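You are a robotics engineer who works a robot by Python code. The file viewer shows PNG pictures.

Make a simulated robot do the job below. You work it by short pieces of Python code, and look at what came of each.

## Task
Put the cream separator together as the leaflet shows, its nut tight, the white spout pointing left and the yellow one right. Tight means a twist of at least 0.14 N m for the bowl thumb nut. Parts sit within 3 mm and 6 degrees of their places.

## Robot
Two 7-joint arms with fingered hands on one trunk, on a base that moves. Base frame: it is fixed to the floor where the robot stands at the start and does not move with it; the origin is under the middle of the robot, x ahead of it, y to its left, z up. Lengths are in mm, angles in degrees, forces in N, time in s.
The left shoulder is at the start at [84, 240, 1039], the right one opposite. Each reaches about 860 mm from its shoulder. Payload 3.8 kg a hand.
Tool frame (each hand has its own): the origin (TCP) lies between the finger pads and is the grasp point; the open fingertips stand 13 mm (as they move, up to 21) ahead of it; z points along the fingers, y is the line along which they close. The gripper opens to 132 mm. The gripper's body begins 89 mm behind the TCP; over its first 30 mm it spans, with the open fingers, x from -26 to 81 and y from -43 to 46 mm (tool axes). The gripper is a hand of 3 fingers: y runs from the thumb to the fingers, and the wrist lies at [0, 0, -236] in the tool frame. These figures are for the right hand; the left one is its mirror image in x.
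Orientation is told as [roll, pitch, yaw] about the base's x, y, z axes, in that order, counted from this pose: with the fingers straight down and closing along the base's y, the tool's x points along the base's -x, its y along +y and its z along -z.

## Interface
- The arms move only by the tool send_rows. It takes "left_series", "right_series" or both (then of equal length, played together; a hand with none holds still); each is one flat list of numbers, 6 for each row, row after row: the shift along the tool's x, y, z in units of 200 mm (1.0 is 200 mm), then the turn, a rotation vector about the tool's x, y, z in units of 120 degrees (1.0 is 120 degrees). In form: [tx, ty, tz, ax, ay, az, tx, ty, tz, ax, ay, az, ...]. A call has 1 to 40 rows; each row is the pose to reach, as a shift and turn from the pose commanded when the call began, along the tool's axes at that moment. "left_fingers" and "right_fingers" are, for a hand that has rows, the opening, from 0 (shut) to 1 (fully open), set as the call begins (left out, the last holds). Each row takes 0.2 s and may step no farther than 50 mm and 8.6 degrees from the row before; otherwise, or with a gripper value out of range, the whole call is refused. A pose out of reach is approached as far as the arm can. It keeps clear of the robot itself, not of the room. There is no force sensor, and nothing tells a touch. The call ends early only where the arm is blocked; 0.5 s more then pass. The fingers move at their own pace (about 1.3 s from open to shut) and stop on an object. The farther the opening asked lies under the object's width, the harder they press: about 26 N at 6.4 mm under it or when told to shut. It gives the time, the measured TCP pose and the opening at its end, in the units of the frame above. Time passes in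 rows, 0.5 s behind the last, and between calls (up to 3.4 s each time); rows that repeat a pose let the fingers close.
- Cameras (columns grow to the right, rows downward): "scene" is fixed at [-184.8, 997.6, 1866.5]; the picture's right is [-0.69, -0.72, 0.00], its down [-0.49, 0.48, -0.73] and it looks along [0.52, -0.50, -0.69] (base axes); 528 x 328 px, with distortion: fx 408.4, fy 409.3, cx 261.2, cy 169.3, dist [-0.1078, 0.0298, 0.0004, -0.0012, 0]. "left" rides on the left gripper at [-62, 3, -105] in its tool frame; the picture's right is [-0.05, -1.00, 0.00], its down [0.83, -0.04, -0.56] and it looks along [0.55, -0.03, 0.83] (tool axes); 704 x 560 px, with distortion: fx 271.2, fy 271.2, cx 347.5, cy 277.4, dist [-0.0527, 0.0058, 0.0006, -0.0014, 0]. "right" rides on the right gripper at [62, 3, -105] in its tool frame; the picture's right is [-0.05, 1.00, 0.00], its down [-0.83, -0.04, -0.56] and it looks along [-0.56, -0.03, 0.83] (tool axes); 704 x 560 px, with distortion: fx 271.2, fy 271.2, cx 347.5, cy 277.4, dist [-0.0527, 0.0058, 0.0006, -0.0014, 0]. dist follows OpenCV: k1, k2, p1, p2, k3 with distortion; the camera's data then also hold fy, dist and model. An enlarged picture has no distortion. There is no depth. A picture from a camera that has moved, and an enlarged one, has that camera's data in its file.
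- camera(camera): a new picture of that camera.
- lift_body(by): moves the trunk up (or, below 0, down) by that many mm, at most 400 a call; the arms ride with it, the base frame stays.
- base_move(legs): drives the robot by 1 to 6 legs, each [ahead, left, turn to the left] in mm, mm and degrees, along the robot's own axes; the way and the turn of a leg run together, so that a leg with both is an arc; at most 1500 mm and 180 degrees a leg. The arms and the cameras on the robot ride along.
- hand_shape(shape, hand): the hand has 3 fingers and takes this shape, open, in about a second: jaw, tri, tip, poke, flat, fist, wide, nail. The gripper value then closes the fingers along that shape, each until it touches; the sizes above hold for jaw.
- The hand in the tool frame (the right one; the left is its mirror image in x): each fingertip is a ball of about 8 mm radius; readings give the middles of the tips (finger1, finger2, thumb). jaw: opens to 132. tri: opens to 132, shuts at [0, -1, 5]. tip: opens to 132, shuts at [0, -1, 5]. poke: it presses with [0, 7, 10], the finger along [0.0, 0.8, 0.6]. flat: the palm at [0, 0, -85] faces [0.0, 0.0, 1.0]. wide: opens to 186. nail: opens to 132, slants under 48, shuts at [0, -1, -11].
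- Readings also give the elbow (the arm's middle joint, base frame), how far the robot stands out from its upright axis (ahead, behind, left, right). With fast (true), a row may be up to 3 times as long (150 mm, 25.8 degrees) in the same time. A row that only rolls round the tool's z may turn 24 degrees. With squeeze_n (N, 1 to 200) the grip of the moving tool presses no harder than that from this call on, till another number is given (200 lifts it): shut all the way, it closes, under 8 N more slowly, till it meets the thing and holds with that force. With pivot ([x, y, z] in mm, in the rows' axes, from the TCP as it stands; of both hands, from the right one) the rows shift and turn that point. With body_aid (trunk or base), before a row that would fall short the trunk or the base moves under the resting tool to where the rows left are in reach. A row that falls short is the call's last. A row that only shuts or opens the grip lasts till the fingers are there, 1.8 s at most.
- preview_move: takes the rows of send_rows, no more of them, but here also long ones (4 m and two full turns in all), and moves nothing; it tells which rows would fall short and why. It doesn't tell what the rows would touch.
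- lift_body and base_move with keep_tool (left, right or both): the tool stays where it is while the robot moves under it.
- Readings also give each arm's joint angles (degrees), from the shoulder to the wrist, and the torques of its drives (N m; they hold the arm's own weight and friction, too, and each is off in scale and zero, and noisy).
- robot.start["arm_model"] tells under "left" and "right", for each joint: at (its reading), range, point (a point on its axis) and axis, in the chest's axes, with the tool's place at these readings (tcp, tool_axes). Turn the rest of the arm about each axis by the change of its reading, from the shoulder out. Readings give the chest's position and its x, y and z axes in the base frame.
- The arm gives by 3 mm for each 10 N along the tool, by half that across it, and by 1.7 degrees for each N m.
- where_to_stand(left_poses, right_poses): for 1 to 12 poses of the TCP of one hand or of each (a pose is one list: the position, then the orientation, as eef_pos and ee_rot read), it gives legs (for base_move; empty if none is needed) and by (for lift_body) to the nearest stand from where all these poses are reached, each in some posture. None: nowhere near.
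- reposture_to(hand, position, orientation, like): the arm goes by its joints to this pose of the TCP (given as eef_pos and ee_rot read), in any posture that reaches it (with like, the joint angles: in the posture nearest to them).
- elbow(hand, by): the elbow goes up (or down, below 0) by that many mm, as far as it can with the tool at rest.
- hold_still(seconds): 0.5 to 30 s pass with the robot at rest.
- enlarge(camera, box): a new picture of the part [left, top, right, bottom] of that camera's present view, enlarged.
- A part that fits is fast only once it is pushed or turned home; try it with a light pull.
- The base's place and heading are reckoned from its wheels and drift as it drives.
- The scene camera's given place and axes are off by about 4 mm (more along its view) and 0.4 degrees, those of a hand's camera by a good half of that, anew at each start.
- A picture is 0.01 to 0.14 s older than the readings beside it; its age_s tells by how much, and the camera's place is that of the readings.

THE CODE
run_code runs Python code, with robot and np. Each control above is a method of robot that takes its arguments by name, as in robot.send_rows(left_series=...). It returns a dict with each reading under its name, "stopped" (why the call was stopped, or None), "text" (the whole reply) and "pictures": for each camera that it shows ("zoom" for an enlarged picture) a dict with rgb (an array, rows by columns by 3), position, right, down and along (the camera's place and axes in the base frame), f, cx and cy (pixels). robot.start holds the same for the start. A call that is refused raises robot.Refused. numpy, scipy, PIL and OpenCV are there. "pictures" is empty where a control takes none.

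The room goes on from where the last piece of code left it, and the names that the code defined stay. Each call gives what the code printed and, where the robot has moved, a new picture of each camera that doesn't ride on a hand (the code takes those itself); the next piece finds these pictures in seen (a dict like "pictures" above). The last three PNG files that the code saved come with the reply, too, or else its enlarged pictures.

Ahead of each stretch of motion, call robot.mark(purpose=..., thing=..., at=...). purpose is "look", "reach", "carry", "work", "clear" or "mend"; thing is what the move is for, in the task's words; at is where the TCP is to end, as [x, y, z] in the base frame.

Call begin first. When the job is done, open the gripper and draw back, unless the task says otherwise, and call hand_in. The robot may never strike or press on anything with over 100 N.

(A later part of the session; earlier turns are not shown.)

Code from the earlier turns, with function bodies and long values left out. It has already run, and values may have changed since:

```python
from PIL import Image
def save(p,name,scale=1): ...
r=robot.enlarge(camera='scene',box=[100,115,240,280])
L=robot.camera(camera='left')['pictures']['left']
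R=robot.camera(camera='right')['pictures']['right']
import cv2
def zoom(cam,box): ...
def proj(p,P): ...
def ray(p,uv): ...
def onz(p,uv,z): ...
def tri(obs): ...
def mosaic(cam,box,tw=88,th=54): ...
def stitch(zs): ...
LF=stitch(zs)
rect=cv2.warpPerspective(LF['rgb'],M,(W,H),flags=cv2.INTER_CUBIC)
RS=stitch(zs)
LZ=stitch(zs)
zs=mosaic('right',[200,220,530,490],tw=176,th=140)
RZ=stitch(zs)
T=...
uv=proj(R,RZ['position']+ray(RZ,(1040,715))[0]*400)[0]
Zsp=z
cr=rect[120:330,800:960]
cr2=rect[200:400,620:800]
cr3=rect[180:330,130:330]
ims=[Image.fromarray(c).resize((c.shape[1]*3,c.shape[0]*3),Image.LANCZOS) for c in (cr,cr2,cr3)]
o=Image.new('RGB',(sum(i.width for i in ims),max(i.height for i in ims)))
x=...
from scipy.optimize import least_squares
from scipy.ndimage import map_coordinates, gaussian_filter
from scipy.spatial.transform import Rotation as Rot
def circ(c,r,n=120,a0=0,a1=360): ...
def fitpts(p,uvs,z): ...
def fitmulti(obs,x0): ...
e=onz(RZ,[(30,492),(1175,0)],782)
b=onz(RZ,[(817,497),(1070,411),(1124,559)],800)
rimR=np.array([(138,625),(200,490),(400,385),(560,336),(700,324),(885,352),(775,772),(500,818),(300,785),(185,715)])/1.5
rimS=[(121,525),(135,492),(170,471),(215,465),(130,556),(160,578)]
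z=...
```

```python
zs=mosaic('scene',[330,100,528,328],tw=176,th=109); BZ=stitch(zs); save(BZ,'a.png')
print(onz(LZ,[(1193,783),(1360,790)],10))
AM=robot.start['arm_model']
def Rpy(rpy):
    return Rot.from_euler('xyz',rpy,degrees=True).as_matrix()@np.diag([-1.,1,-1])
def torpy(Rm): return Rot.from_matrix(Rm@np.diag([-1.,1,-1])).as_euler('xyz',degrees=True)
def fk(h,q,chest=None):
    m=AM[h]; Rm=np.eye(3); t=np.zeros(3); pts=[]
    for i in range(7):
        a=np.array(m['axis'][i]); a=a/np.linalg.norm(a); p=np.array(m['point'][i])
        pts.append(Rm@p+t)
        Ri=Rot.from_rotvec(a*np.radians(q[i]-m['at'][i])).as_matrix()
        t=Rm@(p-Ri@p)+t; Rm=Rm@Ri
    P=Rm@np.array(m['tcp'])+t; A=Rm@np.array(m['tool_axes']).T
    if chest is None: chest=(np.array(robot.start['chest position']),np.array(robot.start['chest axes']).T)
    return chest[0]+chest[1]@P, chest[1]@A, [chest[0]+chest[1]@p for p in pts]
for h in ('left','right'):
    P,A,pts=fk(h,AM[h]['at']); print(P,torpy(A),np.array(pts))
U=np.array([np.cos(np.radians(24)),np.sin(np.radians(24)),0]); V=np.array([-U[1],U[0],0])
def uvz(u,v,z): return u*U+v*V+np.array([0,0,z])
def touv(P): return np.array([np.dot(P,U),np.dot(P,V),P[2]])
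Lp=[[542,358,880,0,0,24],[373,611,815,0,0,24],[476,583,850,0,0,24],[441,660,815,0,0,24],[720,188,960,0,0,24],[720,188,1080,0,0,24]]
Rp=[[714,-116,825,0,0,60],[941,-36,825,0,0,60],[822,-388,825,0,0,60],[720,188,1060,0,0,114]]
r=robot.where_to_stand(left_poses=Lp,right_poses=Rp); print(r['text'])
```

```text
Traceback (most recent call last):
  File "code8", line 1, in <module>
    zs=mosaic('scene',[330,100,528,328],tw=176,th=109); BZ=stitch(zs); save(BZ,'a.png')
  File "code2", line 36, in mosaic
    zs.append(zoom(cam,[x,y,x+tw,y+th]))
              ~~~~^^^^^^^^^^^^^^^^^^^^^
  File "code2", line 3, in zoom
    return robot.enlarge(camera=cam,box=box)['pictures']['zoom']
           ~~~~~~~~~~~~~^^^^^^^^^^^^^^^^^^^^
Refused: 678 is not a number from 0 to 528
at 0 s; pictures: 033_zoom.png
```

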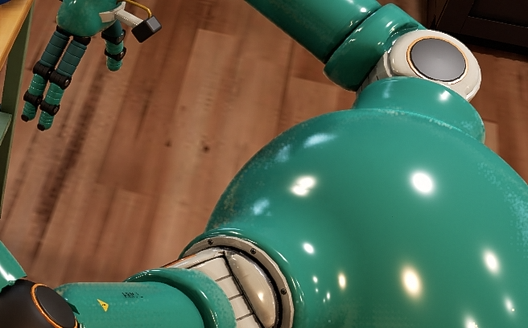

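```python
BZ=zoom('scene',[300,170,528,328]); save(BZ,'a.png',2)
print(onz(LZ,[(1193,783),(1360,790)],10))
AM=robot.start['arm_model']
def Rpy(rpy):
    return Rot.from_euler('xyz',rpy,degrees=True).as_matrix()@np.diag([-1.,1,-1])
def torpy(Rm): return Rot.from_matrix(Rm@np.diag([-1.,1,-1])).as_euler('xyz',degrees=True)
def fk(h,q,chest=None):
    m=AM[h]; Rm=np.eye(3); t=np.zeros(3); pts=[]
    for i in range(7):
        a=np.array(m['axis'][i]); a=a/np.linalg.norm(a); p=np.array(m['point'][i])
        pts.append(Rm@p+t)
        Ri=Rot.from_rotvec(a*np.radians(q[i]-m['at'][i])).as_matrix()
        t=Rm@(p-Ri@p)+t; Rm=Rm@Ri
    P=Rm@np.array(m['tcp'])+t; A=Rm@np.array(m['tool_axes']).T
    if chest is None: chest=(np.array(robot.start['chest position']),np.array(robot.start['chest axes']).T)
    return chest[0]+chest[1]@P, chest[1]@A, [chest[0]+chest[1]@p for p in pts]
for h in ('left','right'):
    P,A,pts=fk(h,AM[h]['at']); print(P,torpy(A),np.array(pts))
U=np.array([np.cos(np.radians(24)),np.sin(np.radians(24)),0]); V=np.array([-U[1],U[0],0])
def uvz(u,v,z): return u*U+v*V+np.array([0,0,z])
def touv(P): return np.array([np.dot(P,U),np.dot(P,V),P[2]])
Lp=[[542,358,880,0,0,24],[373,611,815,0,0,24],[476,583,850,0,0,24],[441,660,815,0,0,24],[720,188,960,0,0,24],[720,188,1080,0,0,24]]
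Rp=[[714,-116,825,0,0,60],[941,-36,825,0,0,60],[822,-388,825,0,0,60],[720,188,1060,0,0,114]]
r=robot.where_to_stand(left_poses=Lp,right_poses=Rp); print(r['text'])
```

```text
[[ 105.4  102.7   10. ]
 [ 107.4 -106.3   10. ]]
[ 382.2  430.4 1047.5] [-0. -0. -0.] [[  64.   174.  1039.3]
 [  84.   240.  1039.1]
 [  81.6  323.3 1088.3]
 [ 103.8  513.  1212.1]
 [ 196.9  502.7 1246.4]
 [ 382.2  430.5 1283.8]
 [ 382.2  430.5 1228.7]]
[ 370.1   33.3 1047. ] [ 0.   0.1 -0.1] [[  64.  -173.8 1039.3]
 [  93.2 -232.9 1059.9]
 [ 186.6 -240.8 1083.3]
 [ 403.7 -233.1 1151.4]
 [ 412.1 -146.4 1200.1]
 [ 370.4   33.3 1283.3]
 [ 370.3   33.3 1228.3]]
legs: [[225.0, 0.0, 0.0], [0.0, 0.0, 15.0]]
by: 0.0
at 0 s; pictures: scene, a.png
```

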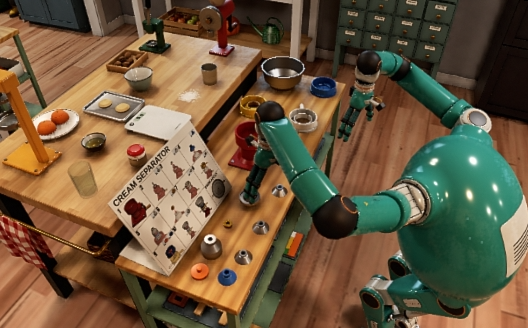

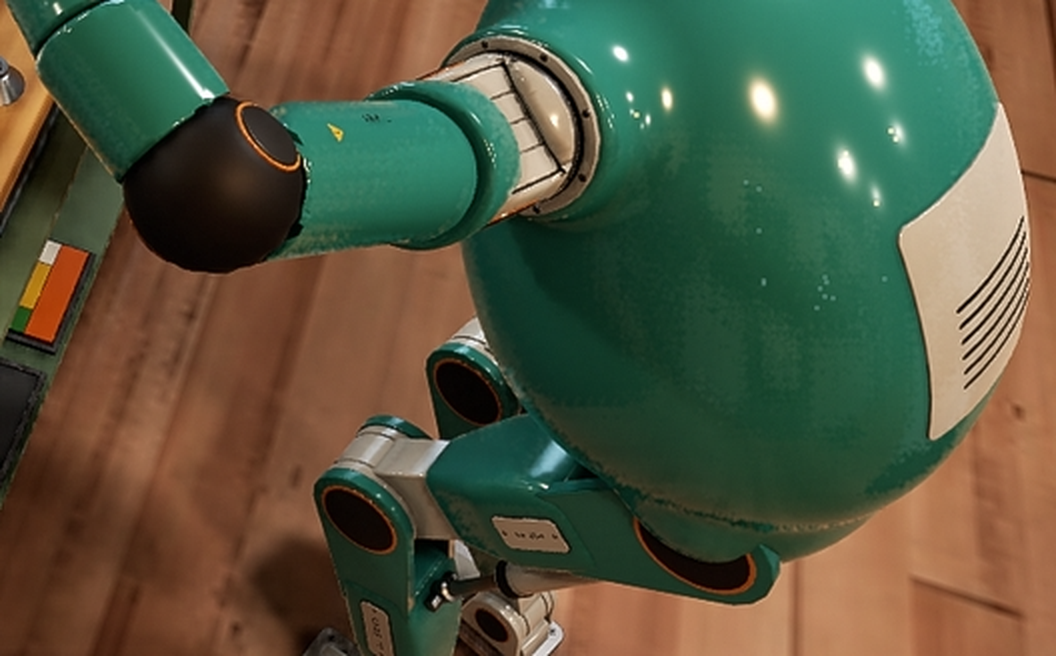

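```python
print(tri([(LZ,(1245,938)),(BZ,(180,258))]))
robot.mark(purpose='reach',thing='bowl base',at=[542,358,880])
r=robot.base_move(legs=[[252,-70,24]]); print(r['text']); ST=r
```

```text
(array([ 90.1, 141.8, 415.8]), [5.2, 5.2])
clock: 2.4
left_eef_pos: [433.0, 537.8, 1047.2]
left_ee_rot: [-0.1, 0.0, 24.7]
left_gripper_width: 131.8
left_shape: jaw
left_fingertips: [[-12.4, 74.3, 5.0], [12.2, 73.7, 5.1], [0.2, -75.8, 3.9]]
left_joint angles: [59.5, 125.3, -11.9, 103.6, -54.7, 100.6, -68.7]
left_joint torques: [3.92, 9.11, 5.77, -1.19, -0.05, 0.05, -0.12]
left_elbow: [148.2, 498.9, 1213.9]
right_eef_pos: [589.3, 171.3, 1047.1]
right_ee_rot: [0.0, -0.1, 24.6]
right_gripper_width: 131.7
right_shape: jaw
right_fingertips: [[11.5, 74.6, 4.7], [-11.2, 74.2, 5.4], [0.5, -74.9, 4.4]]
right_joint angles: [130.7, 33.4, -49.9, 99.9, 110.5, -114.3, 13.1]
right_joint torques: [14.28, 4.31, 5.86, -1.02, 0.01, 0.08, 0.02]
right_elbow: [727.1, -56.0, 1150.8]
trunk travel left (down, up): [-350.0, 132.0]
robot x, y, heading: [262.9, -14.8, 24.8]
stands out: [469.0, 280.0, 589.0, 309.0]
chest position: [308.0, 6.1, 1049.2]
chest axes: [[0.7942, 0.3653, -0.4856], [-0.4178, 0.9085, 0.0001], [0.4412, 0.2029, 0.8742]]
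at 2 s; pictures: scene
```

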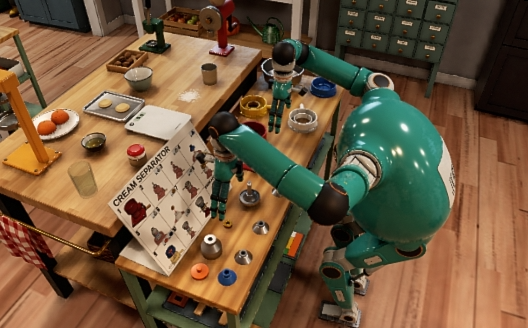

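```python
def cam(h): return robot.camera(camera=h)['pictures'][h]
def zat(h,P,half_mm,full=None,maxz=6):
    p=full if full is not None else cam(h)
    H,W=p['rgb'].shape[:2]
    uv=proj(p,P)[0]; d=np.dot(np.array(P)-p['position'],p['along'])
    hw=max(half_mm*p['f']/d*1.25,W/maxz/2); hw=min(hw,W/2); hh=hw*H/W
    x0=np.clip(uv[0]-hw,0,W-2*hw); y0=np.clip(uv[1]-hh,0,H-2*hh)
    return zoom(h,[float(x0),float(y0),float(x0+2*hw),float(y0+2*hh)])
def tile(ps,name,cols=2,scale=1):
    ims=[Image.fromarray((p['rgb'] if isinstance(p,dict) else p).astype(np.uint8)) for p in ps]
    w=max(i.width for i in ims); h=max(i.height for i in ims); rows=(len(ims)+cols-1)//cols
    o=Image.new('RGB',(w*cols,h*rows))
    for k,i in enumerate(ims): o.paste(i,((k%cols)*w,(k//cols)*h))
    if scale!=1: o=o.resize((int(o.width*scale),int(o.height*scale)),Image.LANCZOS)
    o.save(name)
L1=cam('left'); R1=cam('right'); S1=cam('scene')
tile([L1,R1],'a.png')
Zh1=zat('right',[720,188,905],75,R1); Zs1=zat('right',[720,188,895],10,R1); Zb1=zat('scene',[545,358,850],30,S1); Zb1L=zat('left',[545,358,850],50,L1)
tile([Zh1,Zs1,Zb1,Zb1L],'b.png',scale=1.3)
```

```text
at 2 s; pictures: a.png, b.png
```

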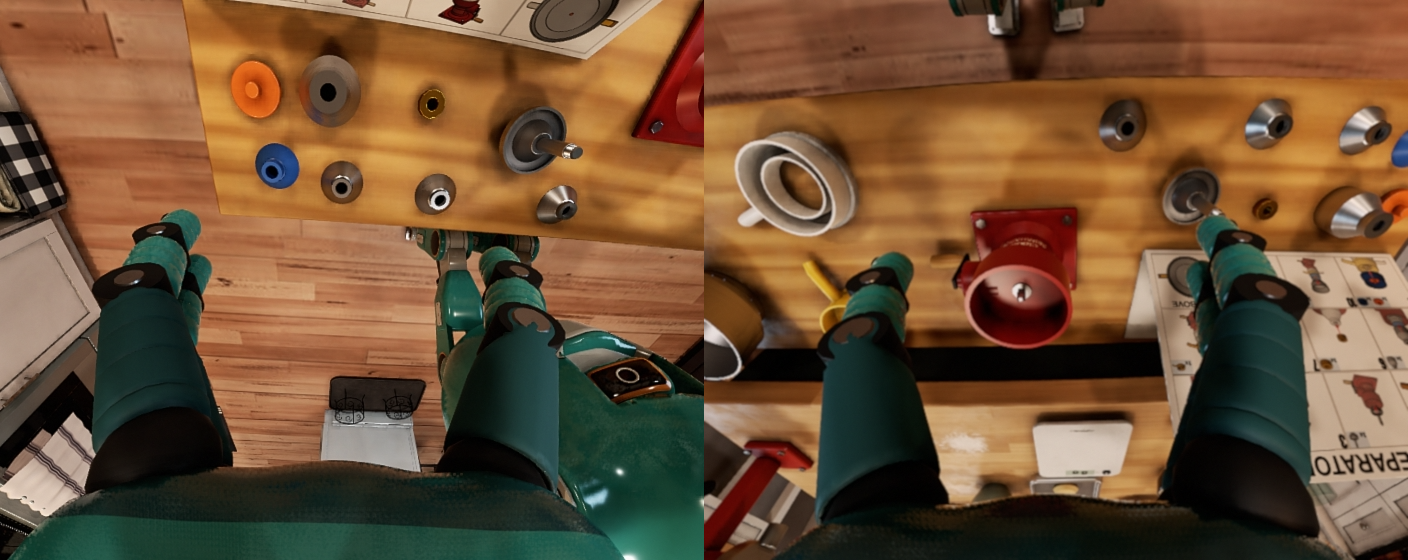

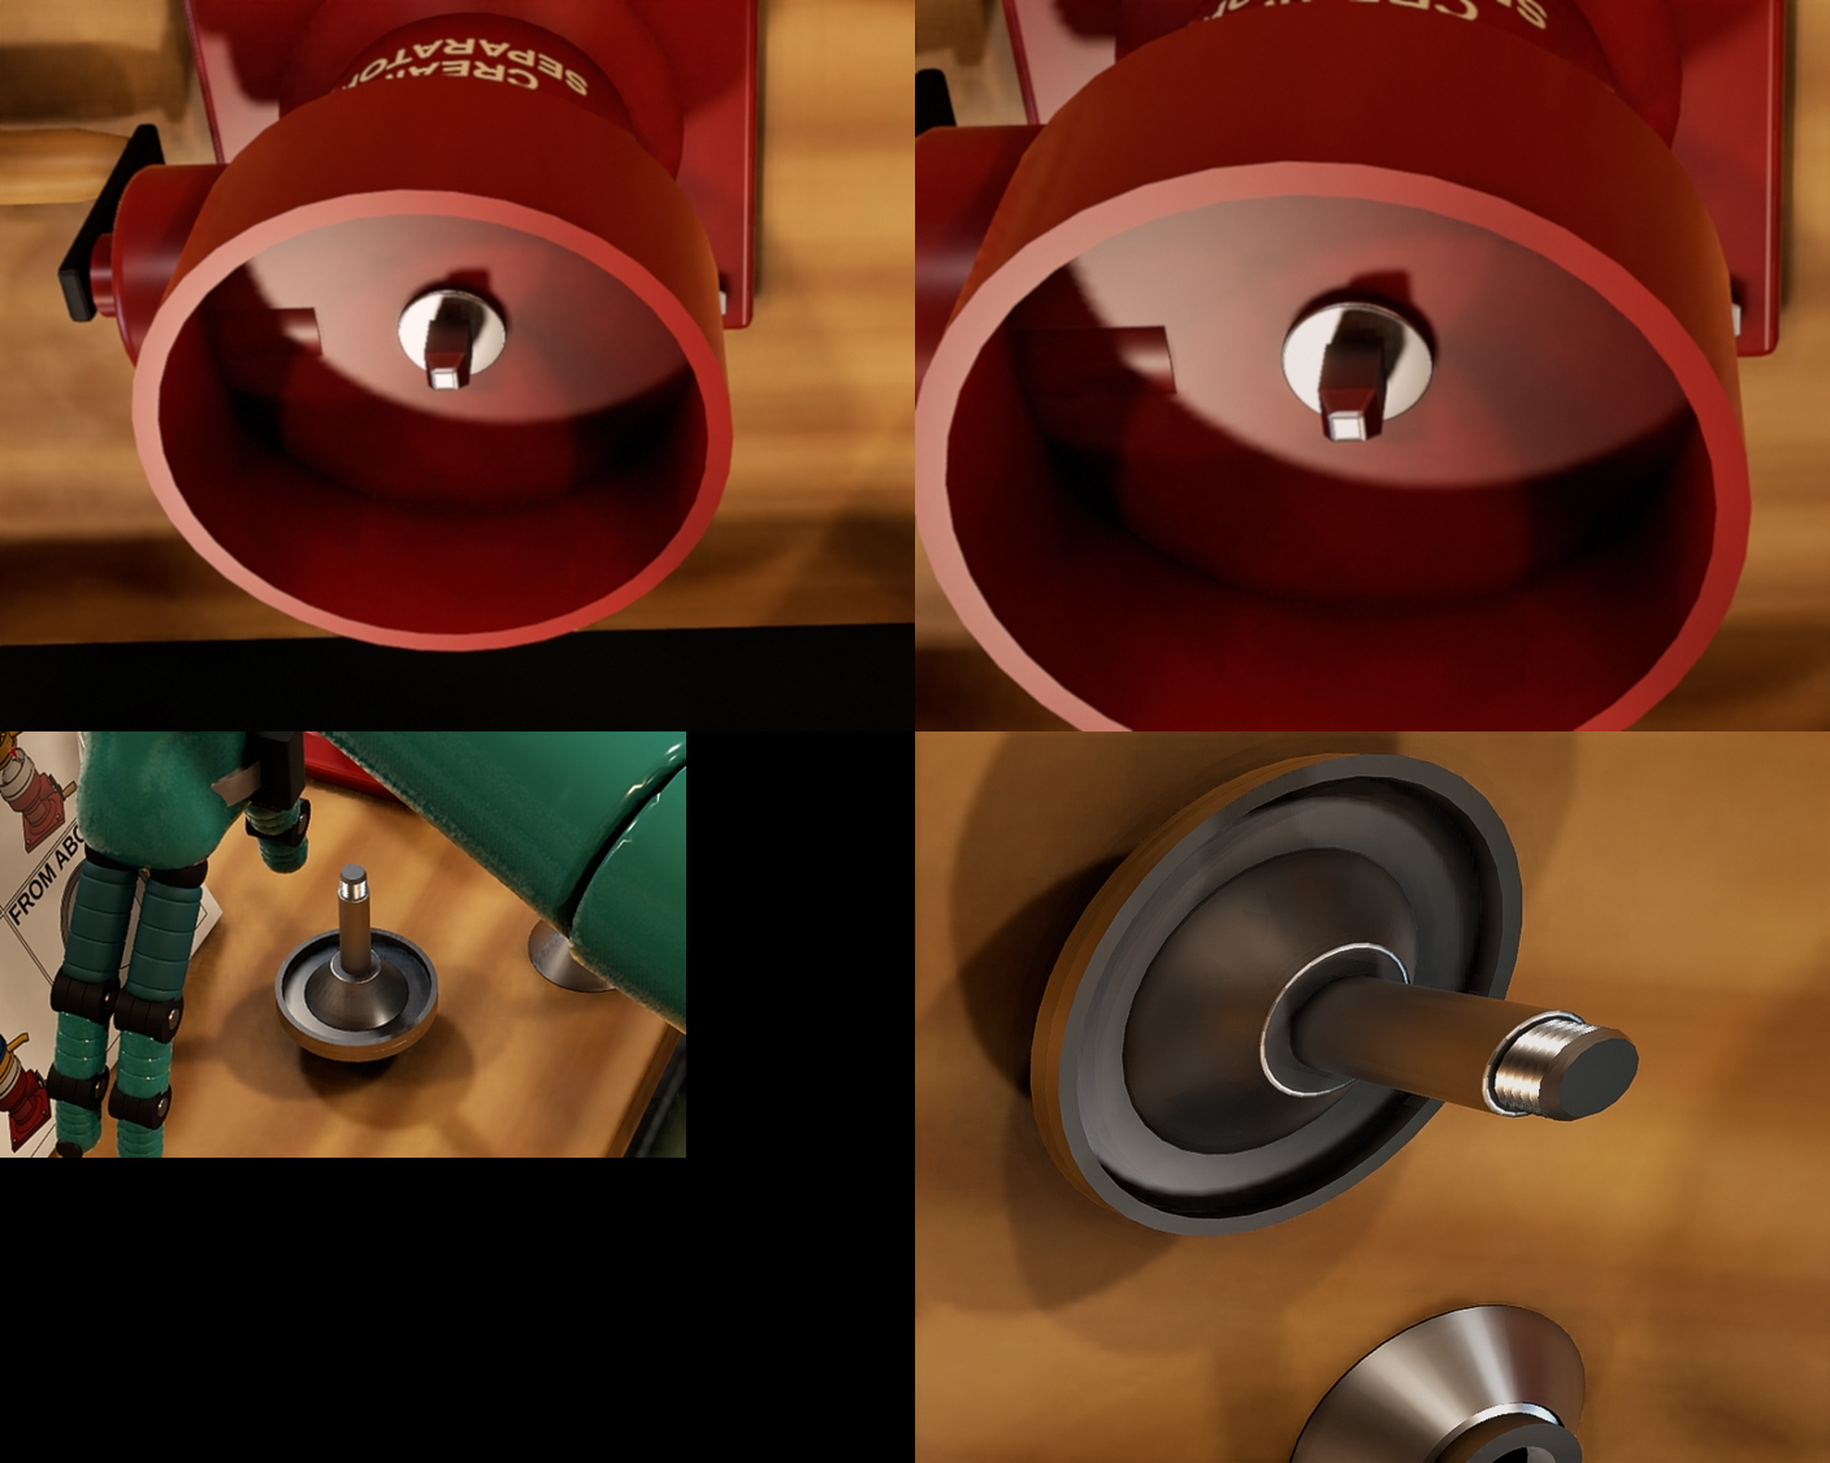

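```python
G={'A':[515,241,795],'B':[439.5,410,795],'C':[392,529,795],'blue':[373,611,800],'hood':[476,583,830],'nut':[519,480,795],'float':[441,660,800],'base':[545,358,840]}
ZL1={k:zat('left',P,35,L1) for k,P in G.items()}
ZR1={k:zat('right',P,35,R1) for k,P in G.items() if k in('A','B','C','hood','nut','base')}
tile(list(ZL1.values()),'a.png',cols=3); tile(list(ZR1.values()),'b.png',cols=3)
for p,h,s in ((L,'left',robot.start),(R,'right',robot.start),(L1,'left',ST),(R1,'right',ST)):
    A=Rpy(s[h+'_ee_rot']); print(A.T@(p['position']-np.array(s[h+'_eef_pos'])), np.round(A.T@p['along'],4).tolist(), np.round(A.T@p['right'],4).tolist())
```

```text
[ -61.5    6.1 -104.2] [0.5551, -0.0279, 0.8312] [-0.0533, -0.9986, 0.0019]
[  62.     4.1 -103. ] [-0.5572, -0.0289, 0.8299] [-0.0501, 0.9988, 0.0012]
[ -62.3    2.4 -104.6] [0.5543, -0.0279, 0.8319] [-0.0518, -0.9986, 0.001]
[  63.     2.8 -104.5] [-0.5524, -0.0284, 0.8331] [-0.0517, 0.9987, -0.0003]
at 2 s; pictures: none, as the robot has not moved
```

View /workdir/runs/start0/a.png

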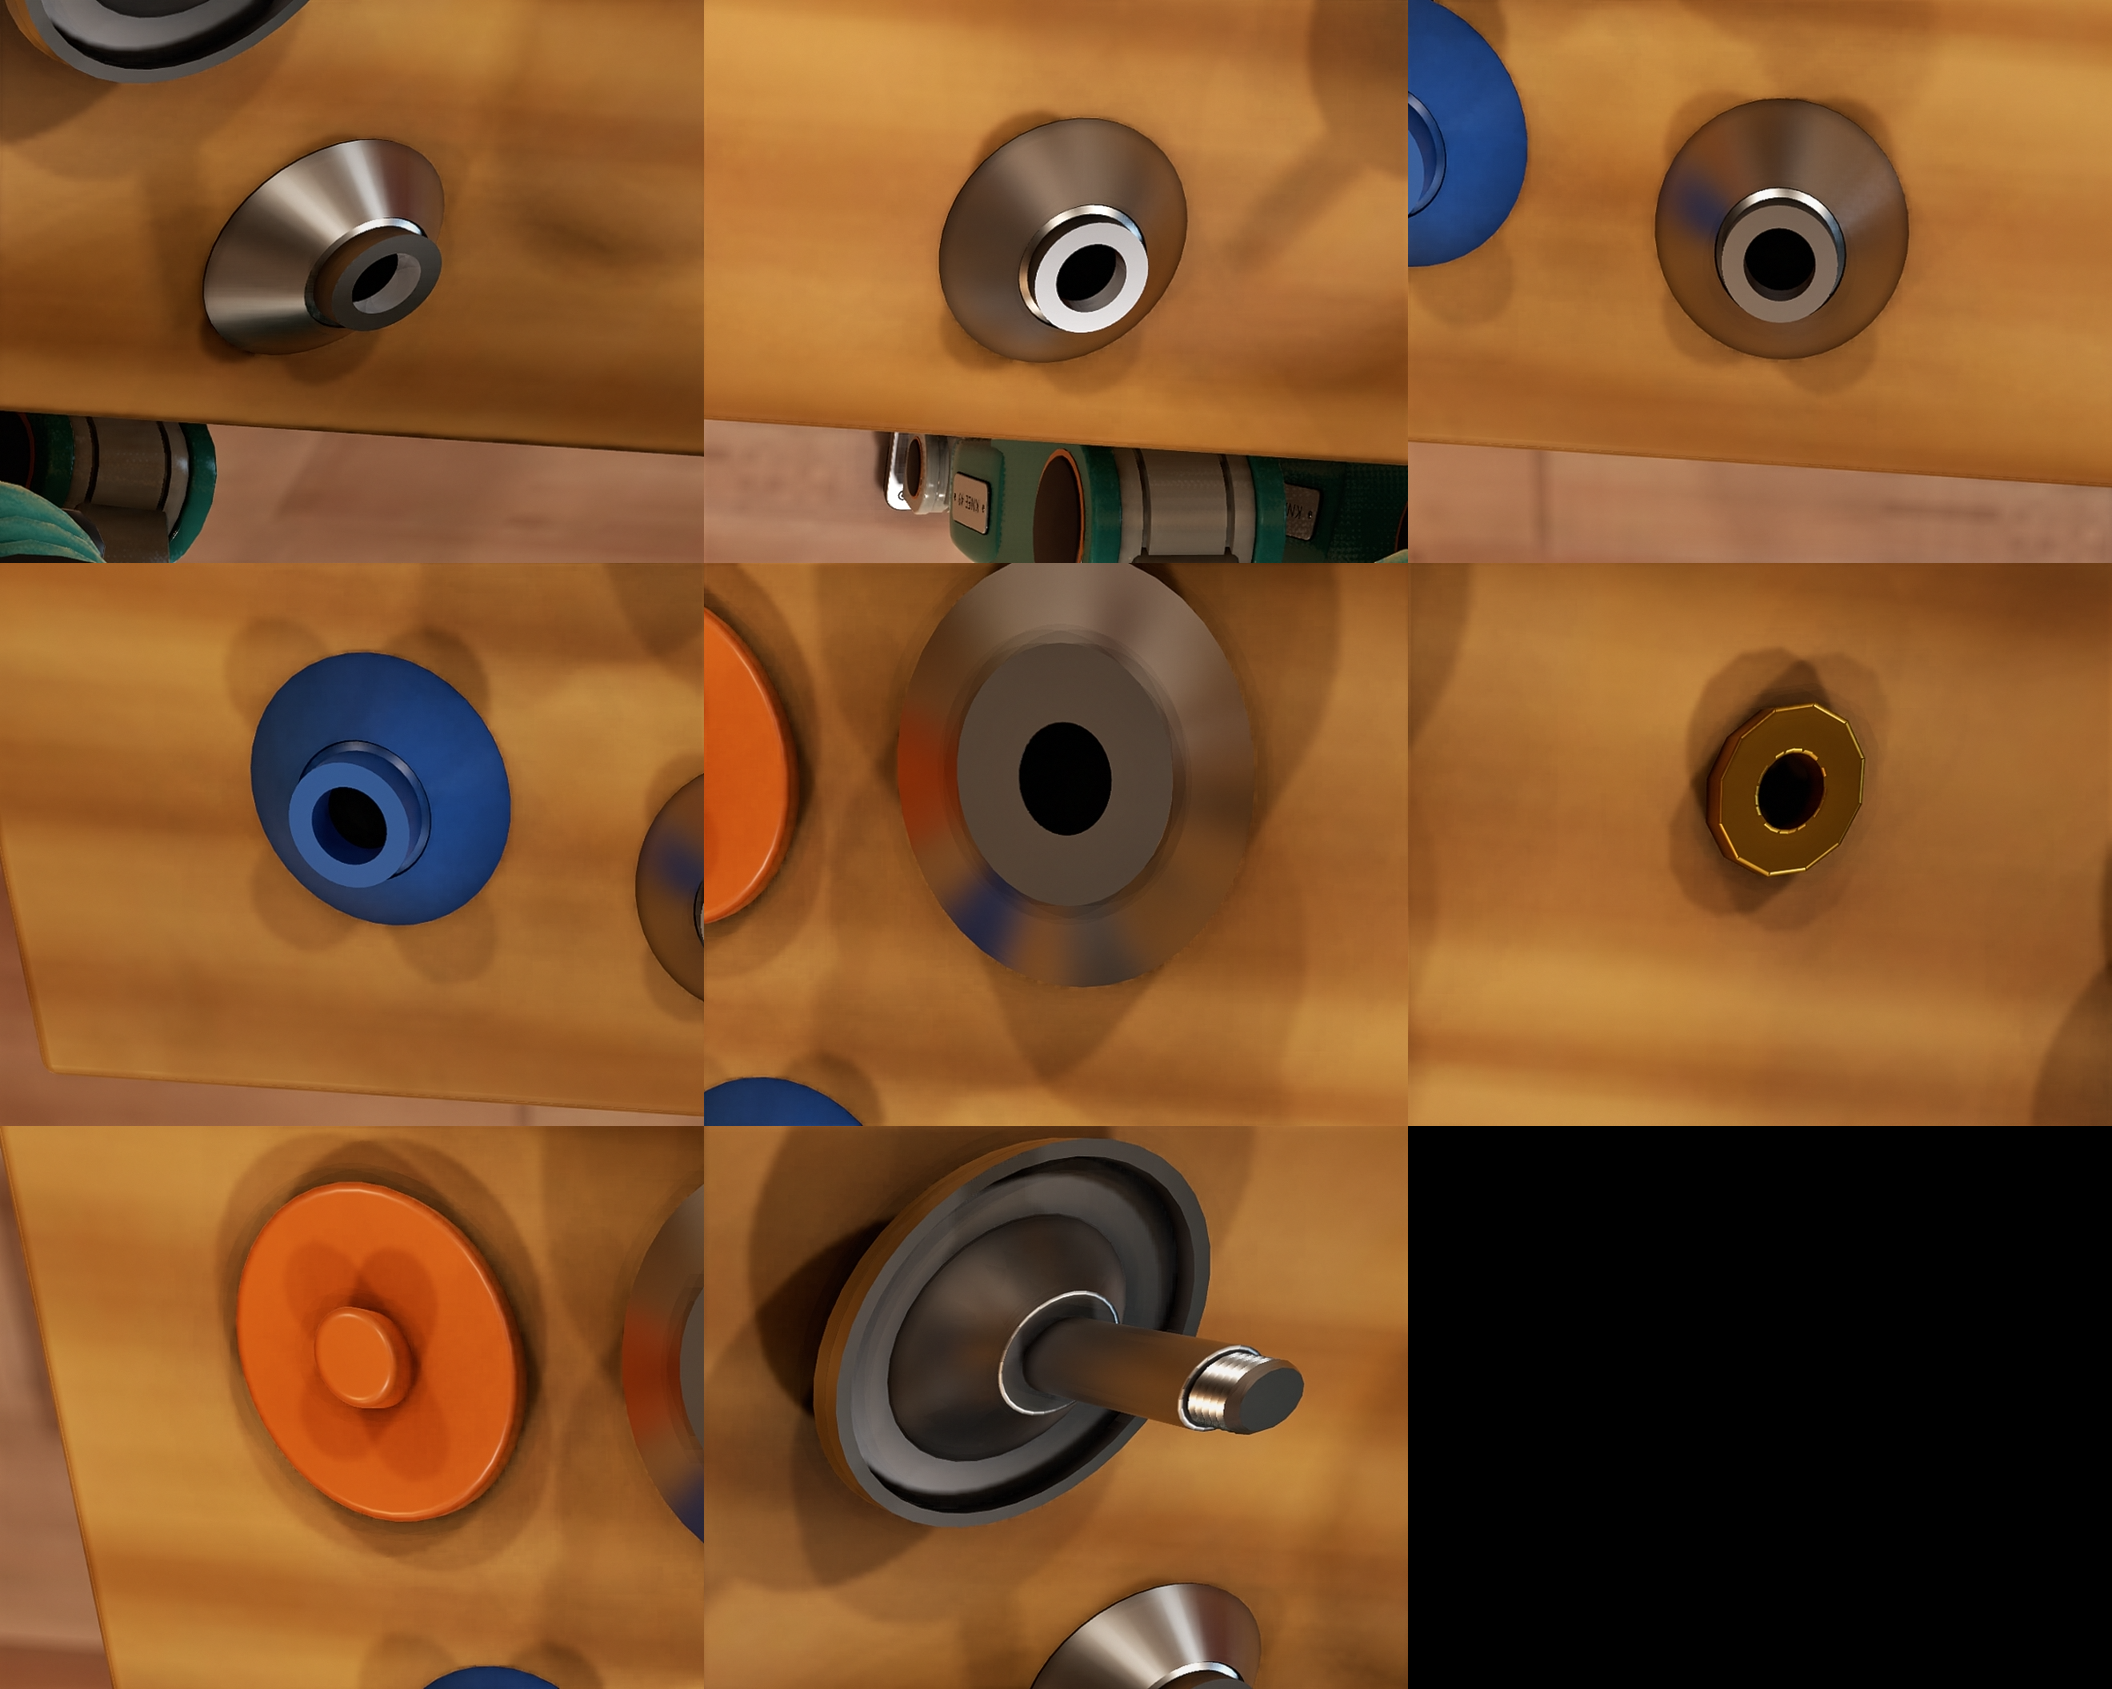

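View /workdir/runs/start0/b.png

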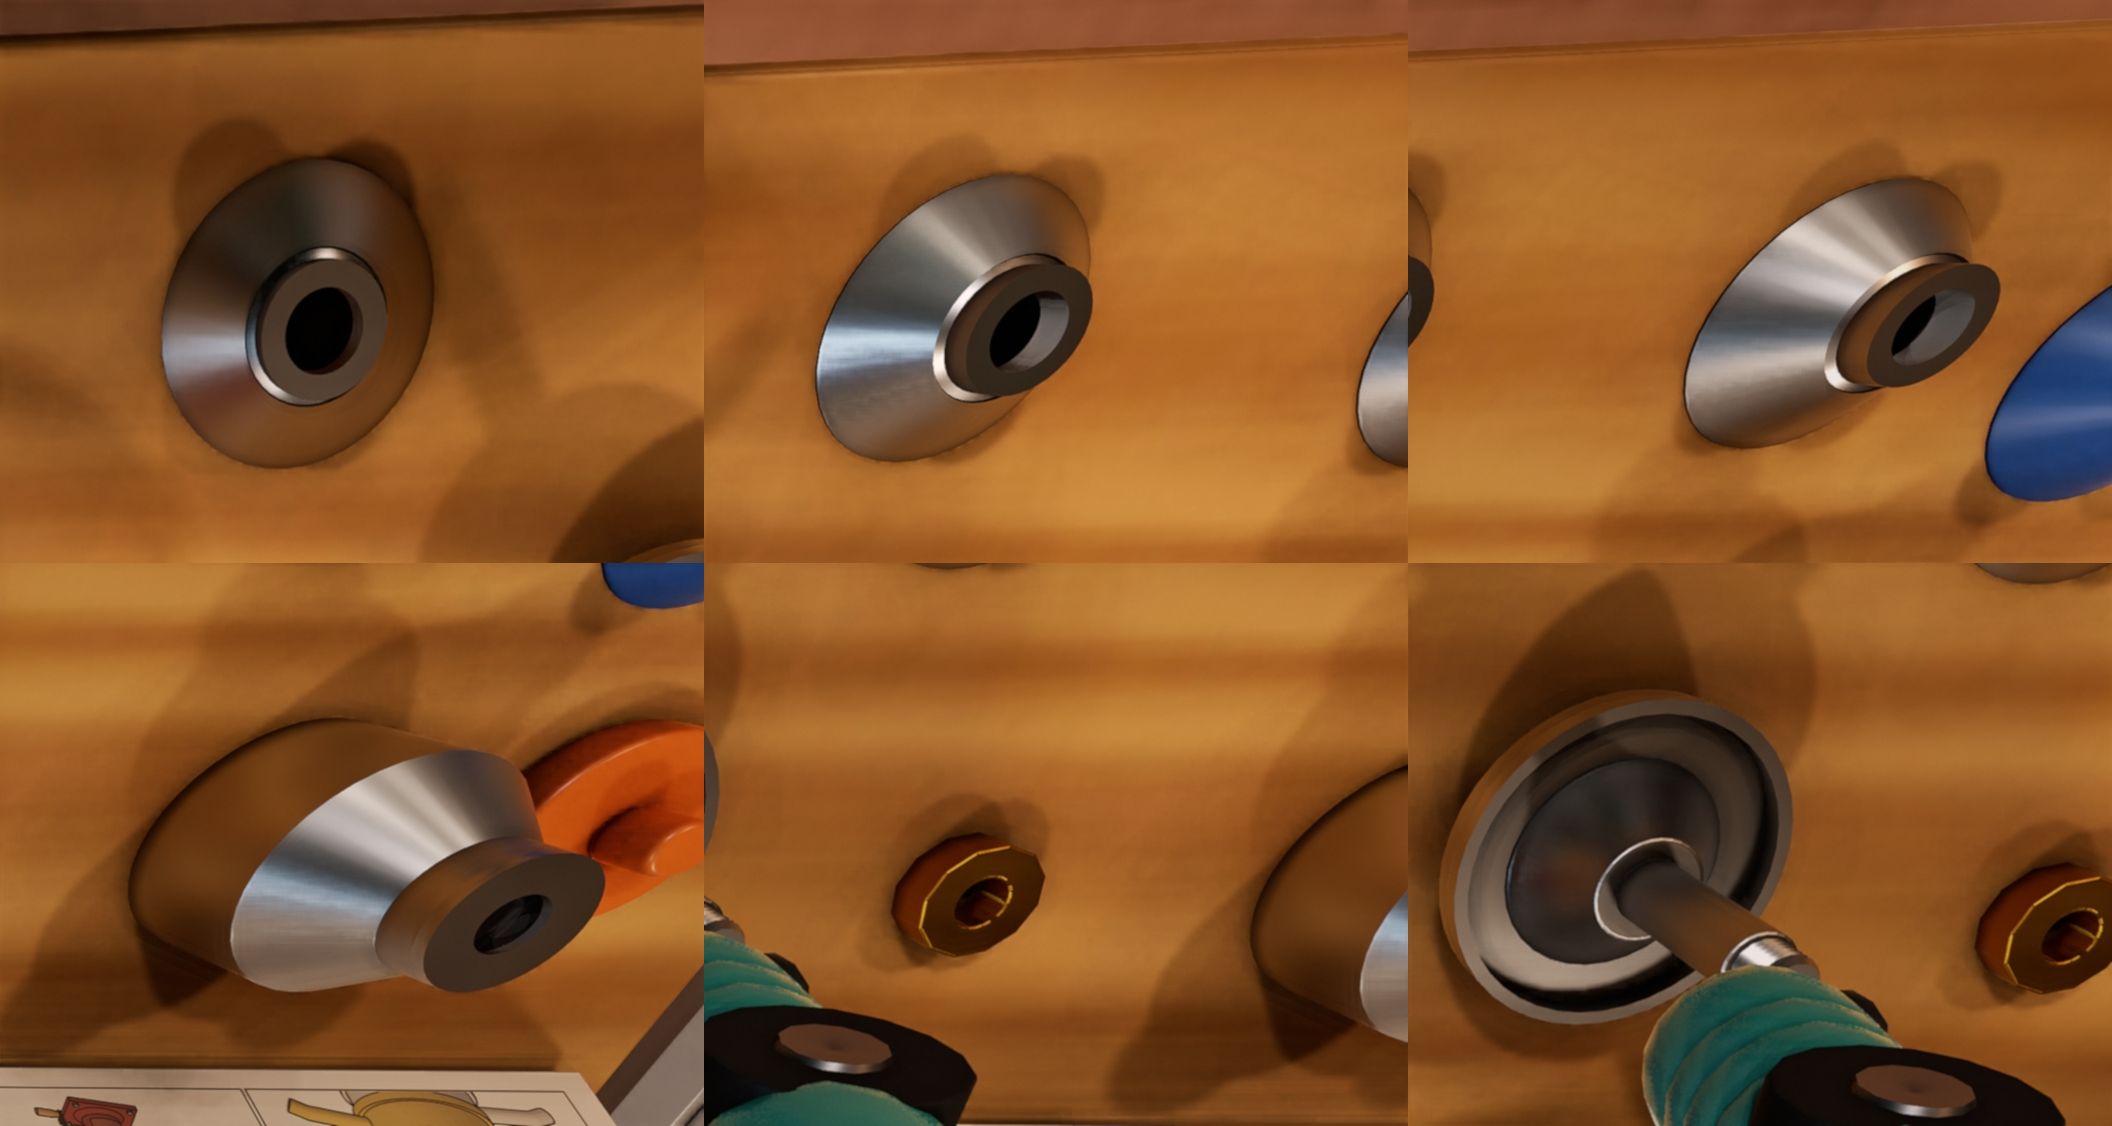

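```python
def edges(p,c,r,w=5,n=90,arcs=None,sig=1.0,minmag=3,axis=None,mask=None):
    img=p.get('_g')
    if img is None: img=p['_g']=np.stack([gaussian_filter(np.sqrt(p['rgb'][...,i].astype(float))*16,sig) for i in range(3)],-1)
    th=np.linspace(0,360,n,endpoint=False)
    if arcs is not None: th=np.array([t for t in th if any(((t-a)%360)<=((b-a)%360) for a,b in arcs)])
    a=np.radians(th); c=np.array(c,float)
    E=np.c_[np.cos(a),np.sin(a),0*a]; Tn=np.c_[-np.sin(a),np.cos(a),0*a]
    if axis is not None: E=E@axis.T; Tn=Tn@axis.T
    uv=proj(p,c+r*E); t=proj(p,c+r*E+0.01*Tn)-uv; t/=np.linalg.norm(t,axis=1)[:,None]; nn=np.c_[t[:,1],-t[:,0]]
    s=np.arange(-w-1,w+1.01,0.25); out=[]; H,W=img.shape[:2]
    for k in range(len(th)):
        if not(w+3<uv[k,0]<W-w-3 and w+3<uv[k,1]<H-w-3): continue
        prof=0
        for o in(-1.5,0,1.5):
            q=uv[k]+o*t[k]+s[:,None]*nn[k]
            prof=prof+np.stack([map_coordinates(img[...,i],[q[:,1],q[:,0]],order=1) for i in range(3)],-1)/3
        if (prof[:,1]>prof[:,0]*1.15+3).any() and (prof[:,1]>prof[:,2]*0.97)[prof[:,1]>prof[:,0]*1.15+3].any(): continue  # teal finger
        g=np.linalg.norm(prof[4:]-prof[:-4],axis=1); ss=s[2:-2]
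        gw=g*np.exp(-0.5*(ss/(w*0.9))**2); j=np.argmax(gw)
        while 0<j<len(g)-1 and max(g[j-1],g[j+1])>g[j]: j+=1 if g[j+1]>g[j-1] else -1
        if j==0 or j==len(g)-1 or g[j]<minmag: continue
        d=0.5*(g[j-1]-g[j+1])/(g[j-1]-2*g[j]+g[j+1]-1e-9)
        out.append((th[k],*(uv[k]+(ss[j]+0.25*d)*nn[k])))
    return np.array(out).reshape(-1,3)
def cres(p,e,c,r,axis=None):
    a=np.radians(e[:,0]); E=np.c_[np.cos(a),np.sin(a),0*a]; Tn=np.c_[-np.sin(a),np.cos(a),0*a]
    if axis is not None: E=E@axis.T; Tn=Tn@axis.T
    uv=proj(p,np.array(c)+r*E); t=proj(p,np.array(c)+r*E+0.01*Tn)-uv; t/=np.linalg.norm(t,axis=1)[:,None]
    d=e[:,1:]-uv; return d[:,0]*t[:,1]-d[:,1]*t[:,0]
def snap(p,c,r,free='xyr',ws=(8,5,3,2.5),arcs=None):
    x=np.array([*c,r],float); idx=['xyzr'.index(k) for k in free]
    for w in ws:
        e=edges(p,x[:3],x[3],w,arcs=arcs)
        if len(e)<8: return x,e,99
        def f(y):
            xx=x.copy(); xx[idx]=y; return cres(p,e,xx[:3],xx[3])
        s=least_squares(f,x[idx],loss='cauchy',f_scale=max(0.5,w/5)); x[idx]=s.x
    e=e[np.abs(s.fun)<1.0]
    return x,e,np.std(s.fun[np.abs(s.fun)<1.0])
def draw(p,cs,es=()):
    im=np.ascontiguousarray(p['rgb'].astype(np.uint8)).copy()
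    for c in cs:
        for q in proj(p,circ(c[:3],c[3],72)): 
            if np.all(np.abs(q)<1e4): cv2.circle(im,(int(q[0]*16),int(q[1]*16)),16,(0,255,0),-1,cv2.LINE_AA,4)
    for e in es:
        for q in e: cv2.circle(im,(int(q[1]*16),int(q[2]*16)),14,(255,0,255),-1,cv2.LINE_AA,4)
    return im
OBS=[]  # (view, pic, part, circle, edges)
def add(view,p,part,name,pts,z,off=(0,0),arcs=None,sc=1,ws=(4,3,2.5)):
    pts=np.array(pts,float)/sc-np.array(off)
    c,r,_=fitpts(p,pts,z); x,e,s=snap(p,c,r,ws=ws,arcs=arcs)
    OBS.append((view,p,part,name,e)); print(view,part,name,np.round(x,2),len(e),round(s,2)); return x
o=lambda i,j:(704*i,563*j)
add('L1',ZL1['A'],'A','top',[(333,305),(405,226),(441,262),(366,331)],807,o(0,0))
add('L1',ZL1['A'],'A','bot',[(203,295),(260,178),(375,139),(444,205),(270,354)],783,o(0,0))
add('L1',ZL1['B'],'B','top',[(1035,287),(1100,221),(1148,268),(1083,332)],807,o(1,0))
add('L1',ZL1['B'],'B','bot',[(939,260),(1085,118),(1187,215),(1040,362)],783,o(1,0))
add('L1',ZL1['C'],'C','top',[(1722,263),(1780,205),(1838,263),(1780,322)],807,o(2,0))
add('L1',ZL1['C'],'C','bot',[(1655,228),(1782,98),(1909,228),(1782,359)],783,o(2,0))
add('L1',ZL1['blue'],'blue','top',[(289,818),(343,762),(410,832),(356,887)],814,o(0,1))
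add('L1',ZL1['blue'],'blue','hole',[(311,821),(345,787),(387,829),(353,864)],814,o(0,1))
add('L1',ZL1['blue'],'blue','bot',[(251,770),(362,652),(511,808),(398,925)],783,o(0,1))
add('L1',ZL1['hood'],'hood','top',[(957,775),(1063,643),(1173,778),(1067,906)],852,o(1,1))
add('L1',ZL1['hood'],'hood','hole',[(1019,778),(1064,722),(1112,780),(1067,835)],852,o(1,1))
add('L1',ZL1['hood'],'hood','sh',[(898,770),(960,605),(1255,775),(1075,987)],825,o(1,1))
add('L1',ZL1['nut'],'nut','top',[(1719,815),(1775,708),(1864,760),(1805,869),(1737,857),(1848,720)],796,o(2,1))
add('L1',ZL1['float'],'float','knob',[(316,1345),(348,1311),(396,1365),(365,1402)],810,o(0,2))
add('L1',ZL1['float'],'float','top',[(237,1330),(350,1182),(518,1380),(400,1518)],792,o(0,2))
add('L1',ZL1['base'],'base','rim',[(836,1400),(930,1215),(1090,1139),(1210,1255),(955,1527)],812,o(1,2))
add('L1',ZL1['base'],'base','tip',[(1240,1411),(1282,1369),(1304,1388),(1262,1430)],890,o(1,2))
add('L1',ZL1['base'],'base','cone',[(1000,1375),(1080,1292),(1117,1318),(1040,1413)],828,o(1,2))
add('R1',ZR1['A'],'A','top',[(262,342),(333,259),(387,315),(313,401)],807,o(0,0))
add('R1',ZR1['A'],'A','bot',[(162,345),(315,158),(434,285),(278,468)],783,o(0,0))
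add('R1',ZR1['B'],'B','top',[(966,360),(1055,264),(1092,300),(1003,396)],807,o(1,0))
add('R1',ZR1['B'],'B','bot',[(816,375),(900,230),(1015,173),(1090,250),(895,461)],783,o(1,0))
add('R1',ZR1['C'],'C','top',[(1867,360),(1970,264),(1999,290),(1897,386)],807,o(2,0))
add('R1',ZR1['C'],'C','bot',[(1684,390),(1770,240),(1905,178),(1968,220),(1745,448)],783,o(2,0))
add('R1',ZR1['hood'],'hood','top',[(423,955),(490,873),(560,853),(605,888),(465,992)],852,o(0,1))
add('R1',ZR1['hood'],'hood','hole',[(473,938),(530,894),(550,908),(492,954)],852,o(0,1))
add('R1',ZR1['hood'],'hood','sh',[(231,935),(320,805),(465,751),(520,775),(295,991)],825,o(0,1))
add('R1',ZR1['hood'],'hood','bot',[(129,885),(200,775),(335,718),(140,930)],782,o(0,1),arcs=[(100,280)])
add('R1',ZR1['nut'],'nut','top',[(919,915),(950,870),(1010,846),(1044,878),(1012,935),(955,955)],796,o(1,1))
add('R1',ZR1['base'],'base','rim',[(1454,895),(1520,760),(1670,700),(1793,820),(1578,1023)],812,o(2,1))
add('R1',ZR1['base'],'base','cone',[(1595,900),(1665,838),(1702,868),(1635,941)],828,o(2,1))
add('R1',Zh1,'H','rim',[(133,410),(410,189),(732,440),(450,651)],922,sc=1.3)
add('R1',Zh1,'H','in',[(159,412),(412,214),(708,440),(450,634)],922,sc=1.3)
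add('R1',Zs1,'H','wash',[(1283,360),(1355,303),(1434,364),(1395,414)],880,off=(704,0),sc=1.3)
def show(view,name,cols=3,scale=0.85):
    ps=[]
    for ob in OBS:
        if ob[0]==view and not any(ob[1] is q for q in ps): ps.append(ob[1])
    tile([draw(p,[],[ob[4] for ob in OBS if ob[1] is p]) for p in ps],name,cols,scale)
show('L1','a.png'); show('R1','b.png')
```

```text
L1 A top [520.4 243.  807.   12.3] 87 0.21
L1 A bot [520.6 242.8 783.   28.6] 76 0.35
L1 B top [447.1 408.2 807.   12.3] 85 0.18
L1 B bot [447.2 408.3 783.   28.6] 83 0.31
L1 C top [401.  528.5 807.   12.3] 86 0.21
L1 C bot [401.2 528.5 783.   28.6] 85 0.21
L1 blue top [381.4 612.4 814.   12.2] 89 0.15
L1 blue hole [381.4 612.4 814.    7.6] 89 0.12
L1 blue bot [381.2 612.5 783.   28.4] 90 0.21
L1 hood top [486.3 585.  852.   17.4] 84 0.28
L1 hood hole [486.3 585.  852.    7.5] 88 0.18
L1 hood sh [486.5 584.7 825.   31.5] 66 0.26
L1 nut top [531.  479.9 796.   14. ] 63 0.51
L1 float knob [450.8 661.  810.    6.9] 63 0.44
L1 float top [450.9 662.  792.   27.2] 56 0.54
L1 base rim [557.3 355.4 812.   36.6] 83 0.34
L1 base tip [555.4 360.  890.    4.8] 86 0.2
L1 base cone [556.7 357.1 828.   11.2] 70 0.21
R1 A top [523.2 237.8 807.   12.5] 77 0.36
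R1 A bot [523.2 237.8 783.   28.9] 84 0.36
R1 B top [449.2 404.5 807.   12.4] 75 0.23
R1 B bot [449.3 404.5 783.   28.9] 75 0.35
R1 C top [402.6 526.5 807.   12.4] 87 0.12
R1 C bot [402.6 526.3 783.   28.9] 66 0.33
R1 hood top [489.9 578.1 852.   17.6] 89 0.18
R1 hood hole [489.9 578.2 852.    7.6] 85 0.16
R1 hood sh [490.6 571.  825.   32. ] 62 0.33
R1 hood bot [489.6 584.5 782.   33.2] 25 0.18
R1 nut top [534.5 474.6 796.   14.6] 80 0.49
R1 base rim [560.6 352.6 812.   37. ] 84 0.24
R1 base cone [560.3 351.  828.   11.3] 63 0.22
R1 H rim [728.3 186.8 922.   59.8] 87 0.39
R1 H in [728.1 186.9 922.   54.5] 90 0.22
R1 H wash [731.6 187.7 880.   11.8] 69 0.51
at 2 s; pictures: a.png, b.png
```

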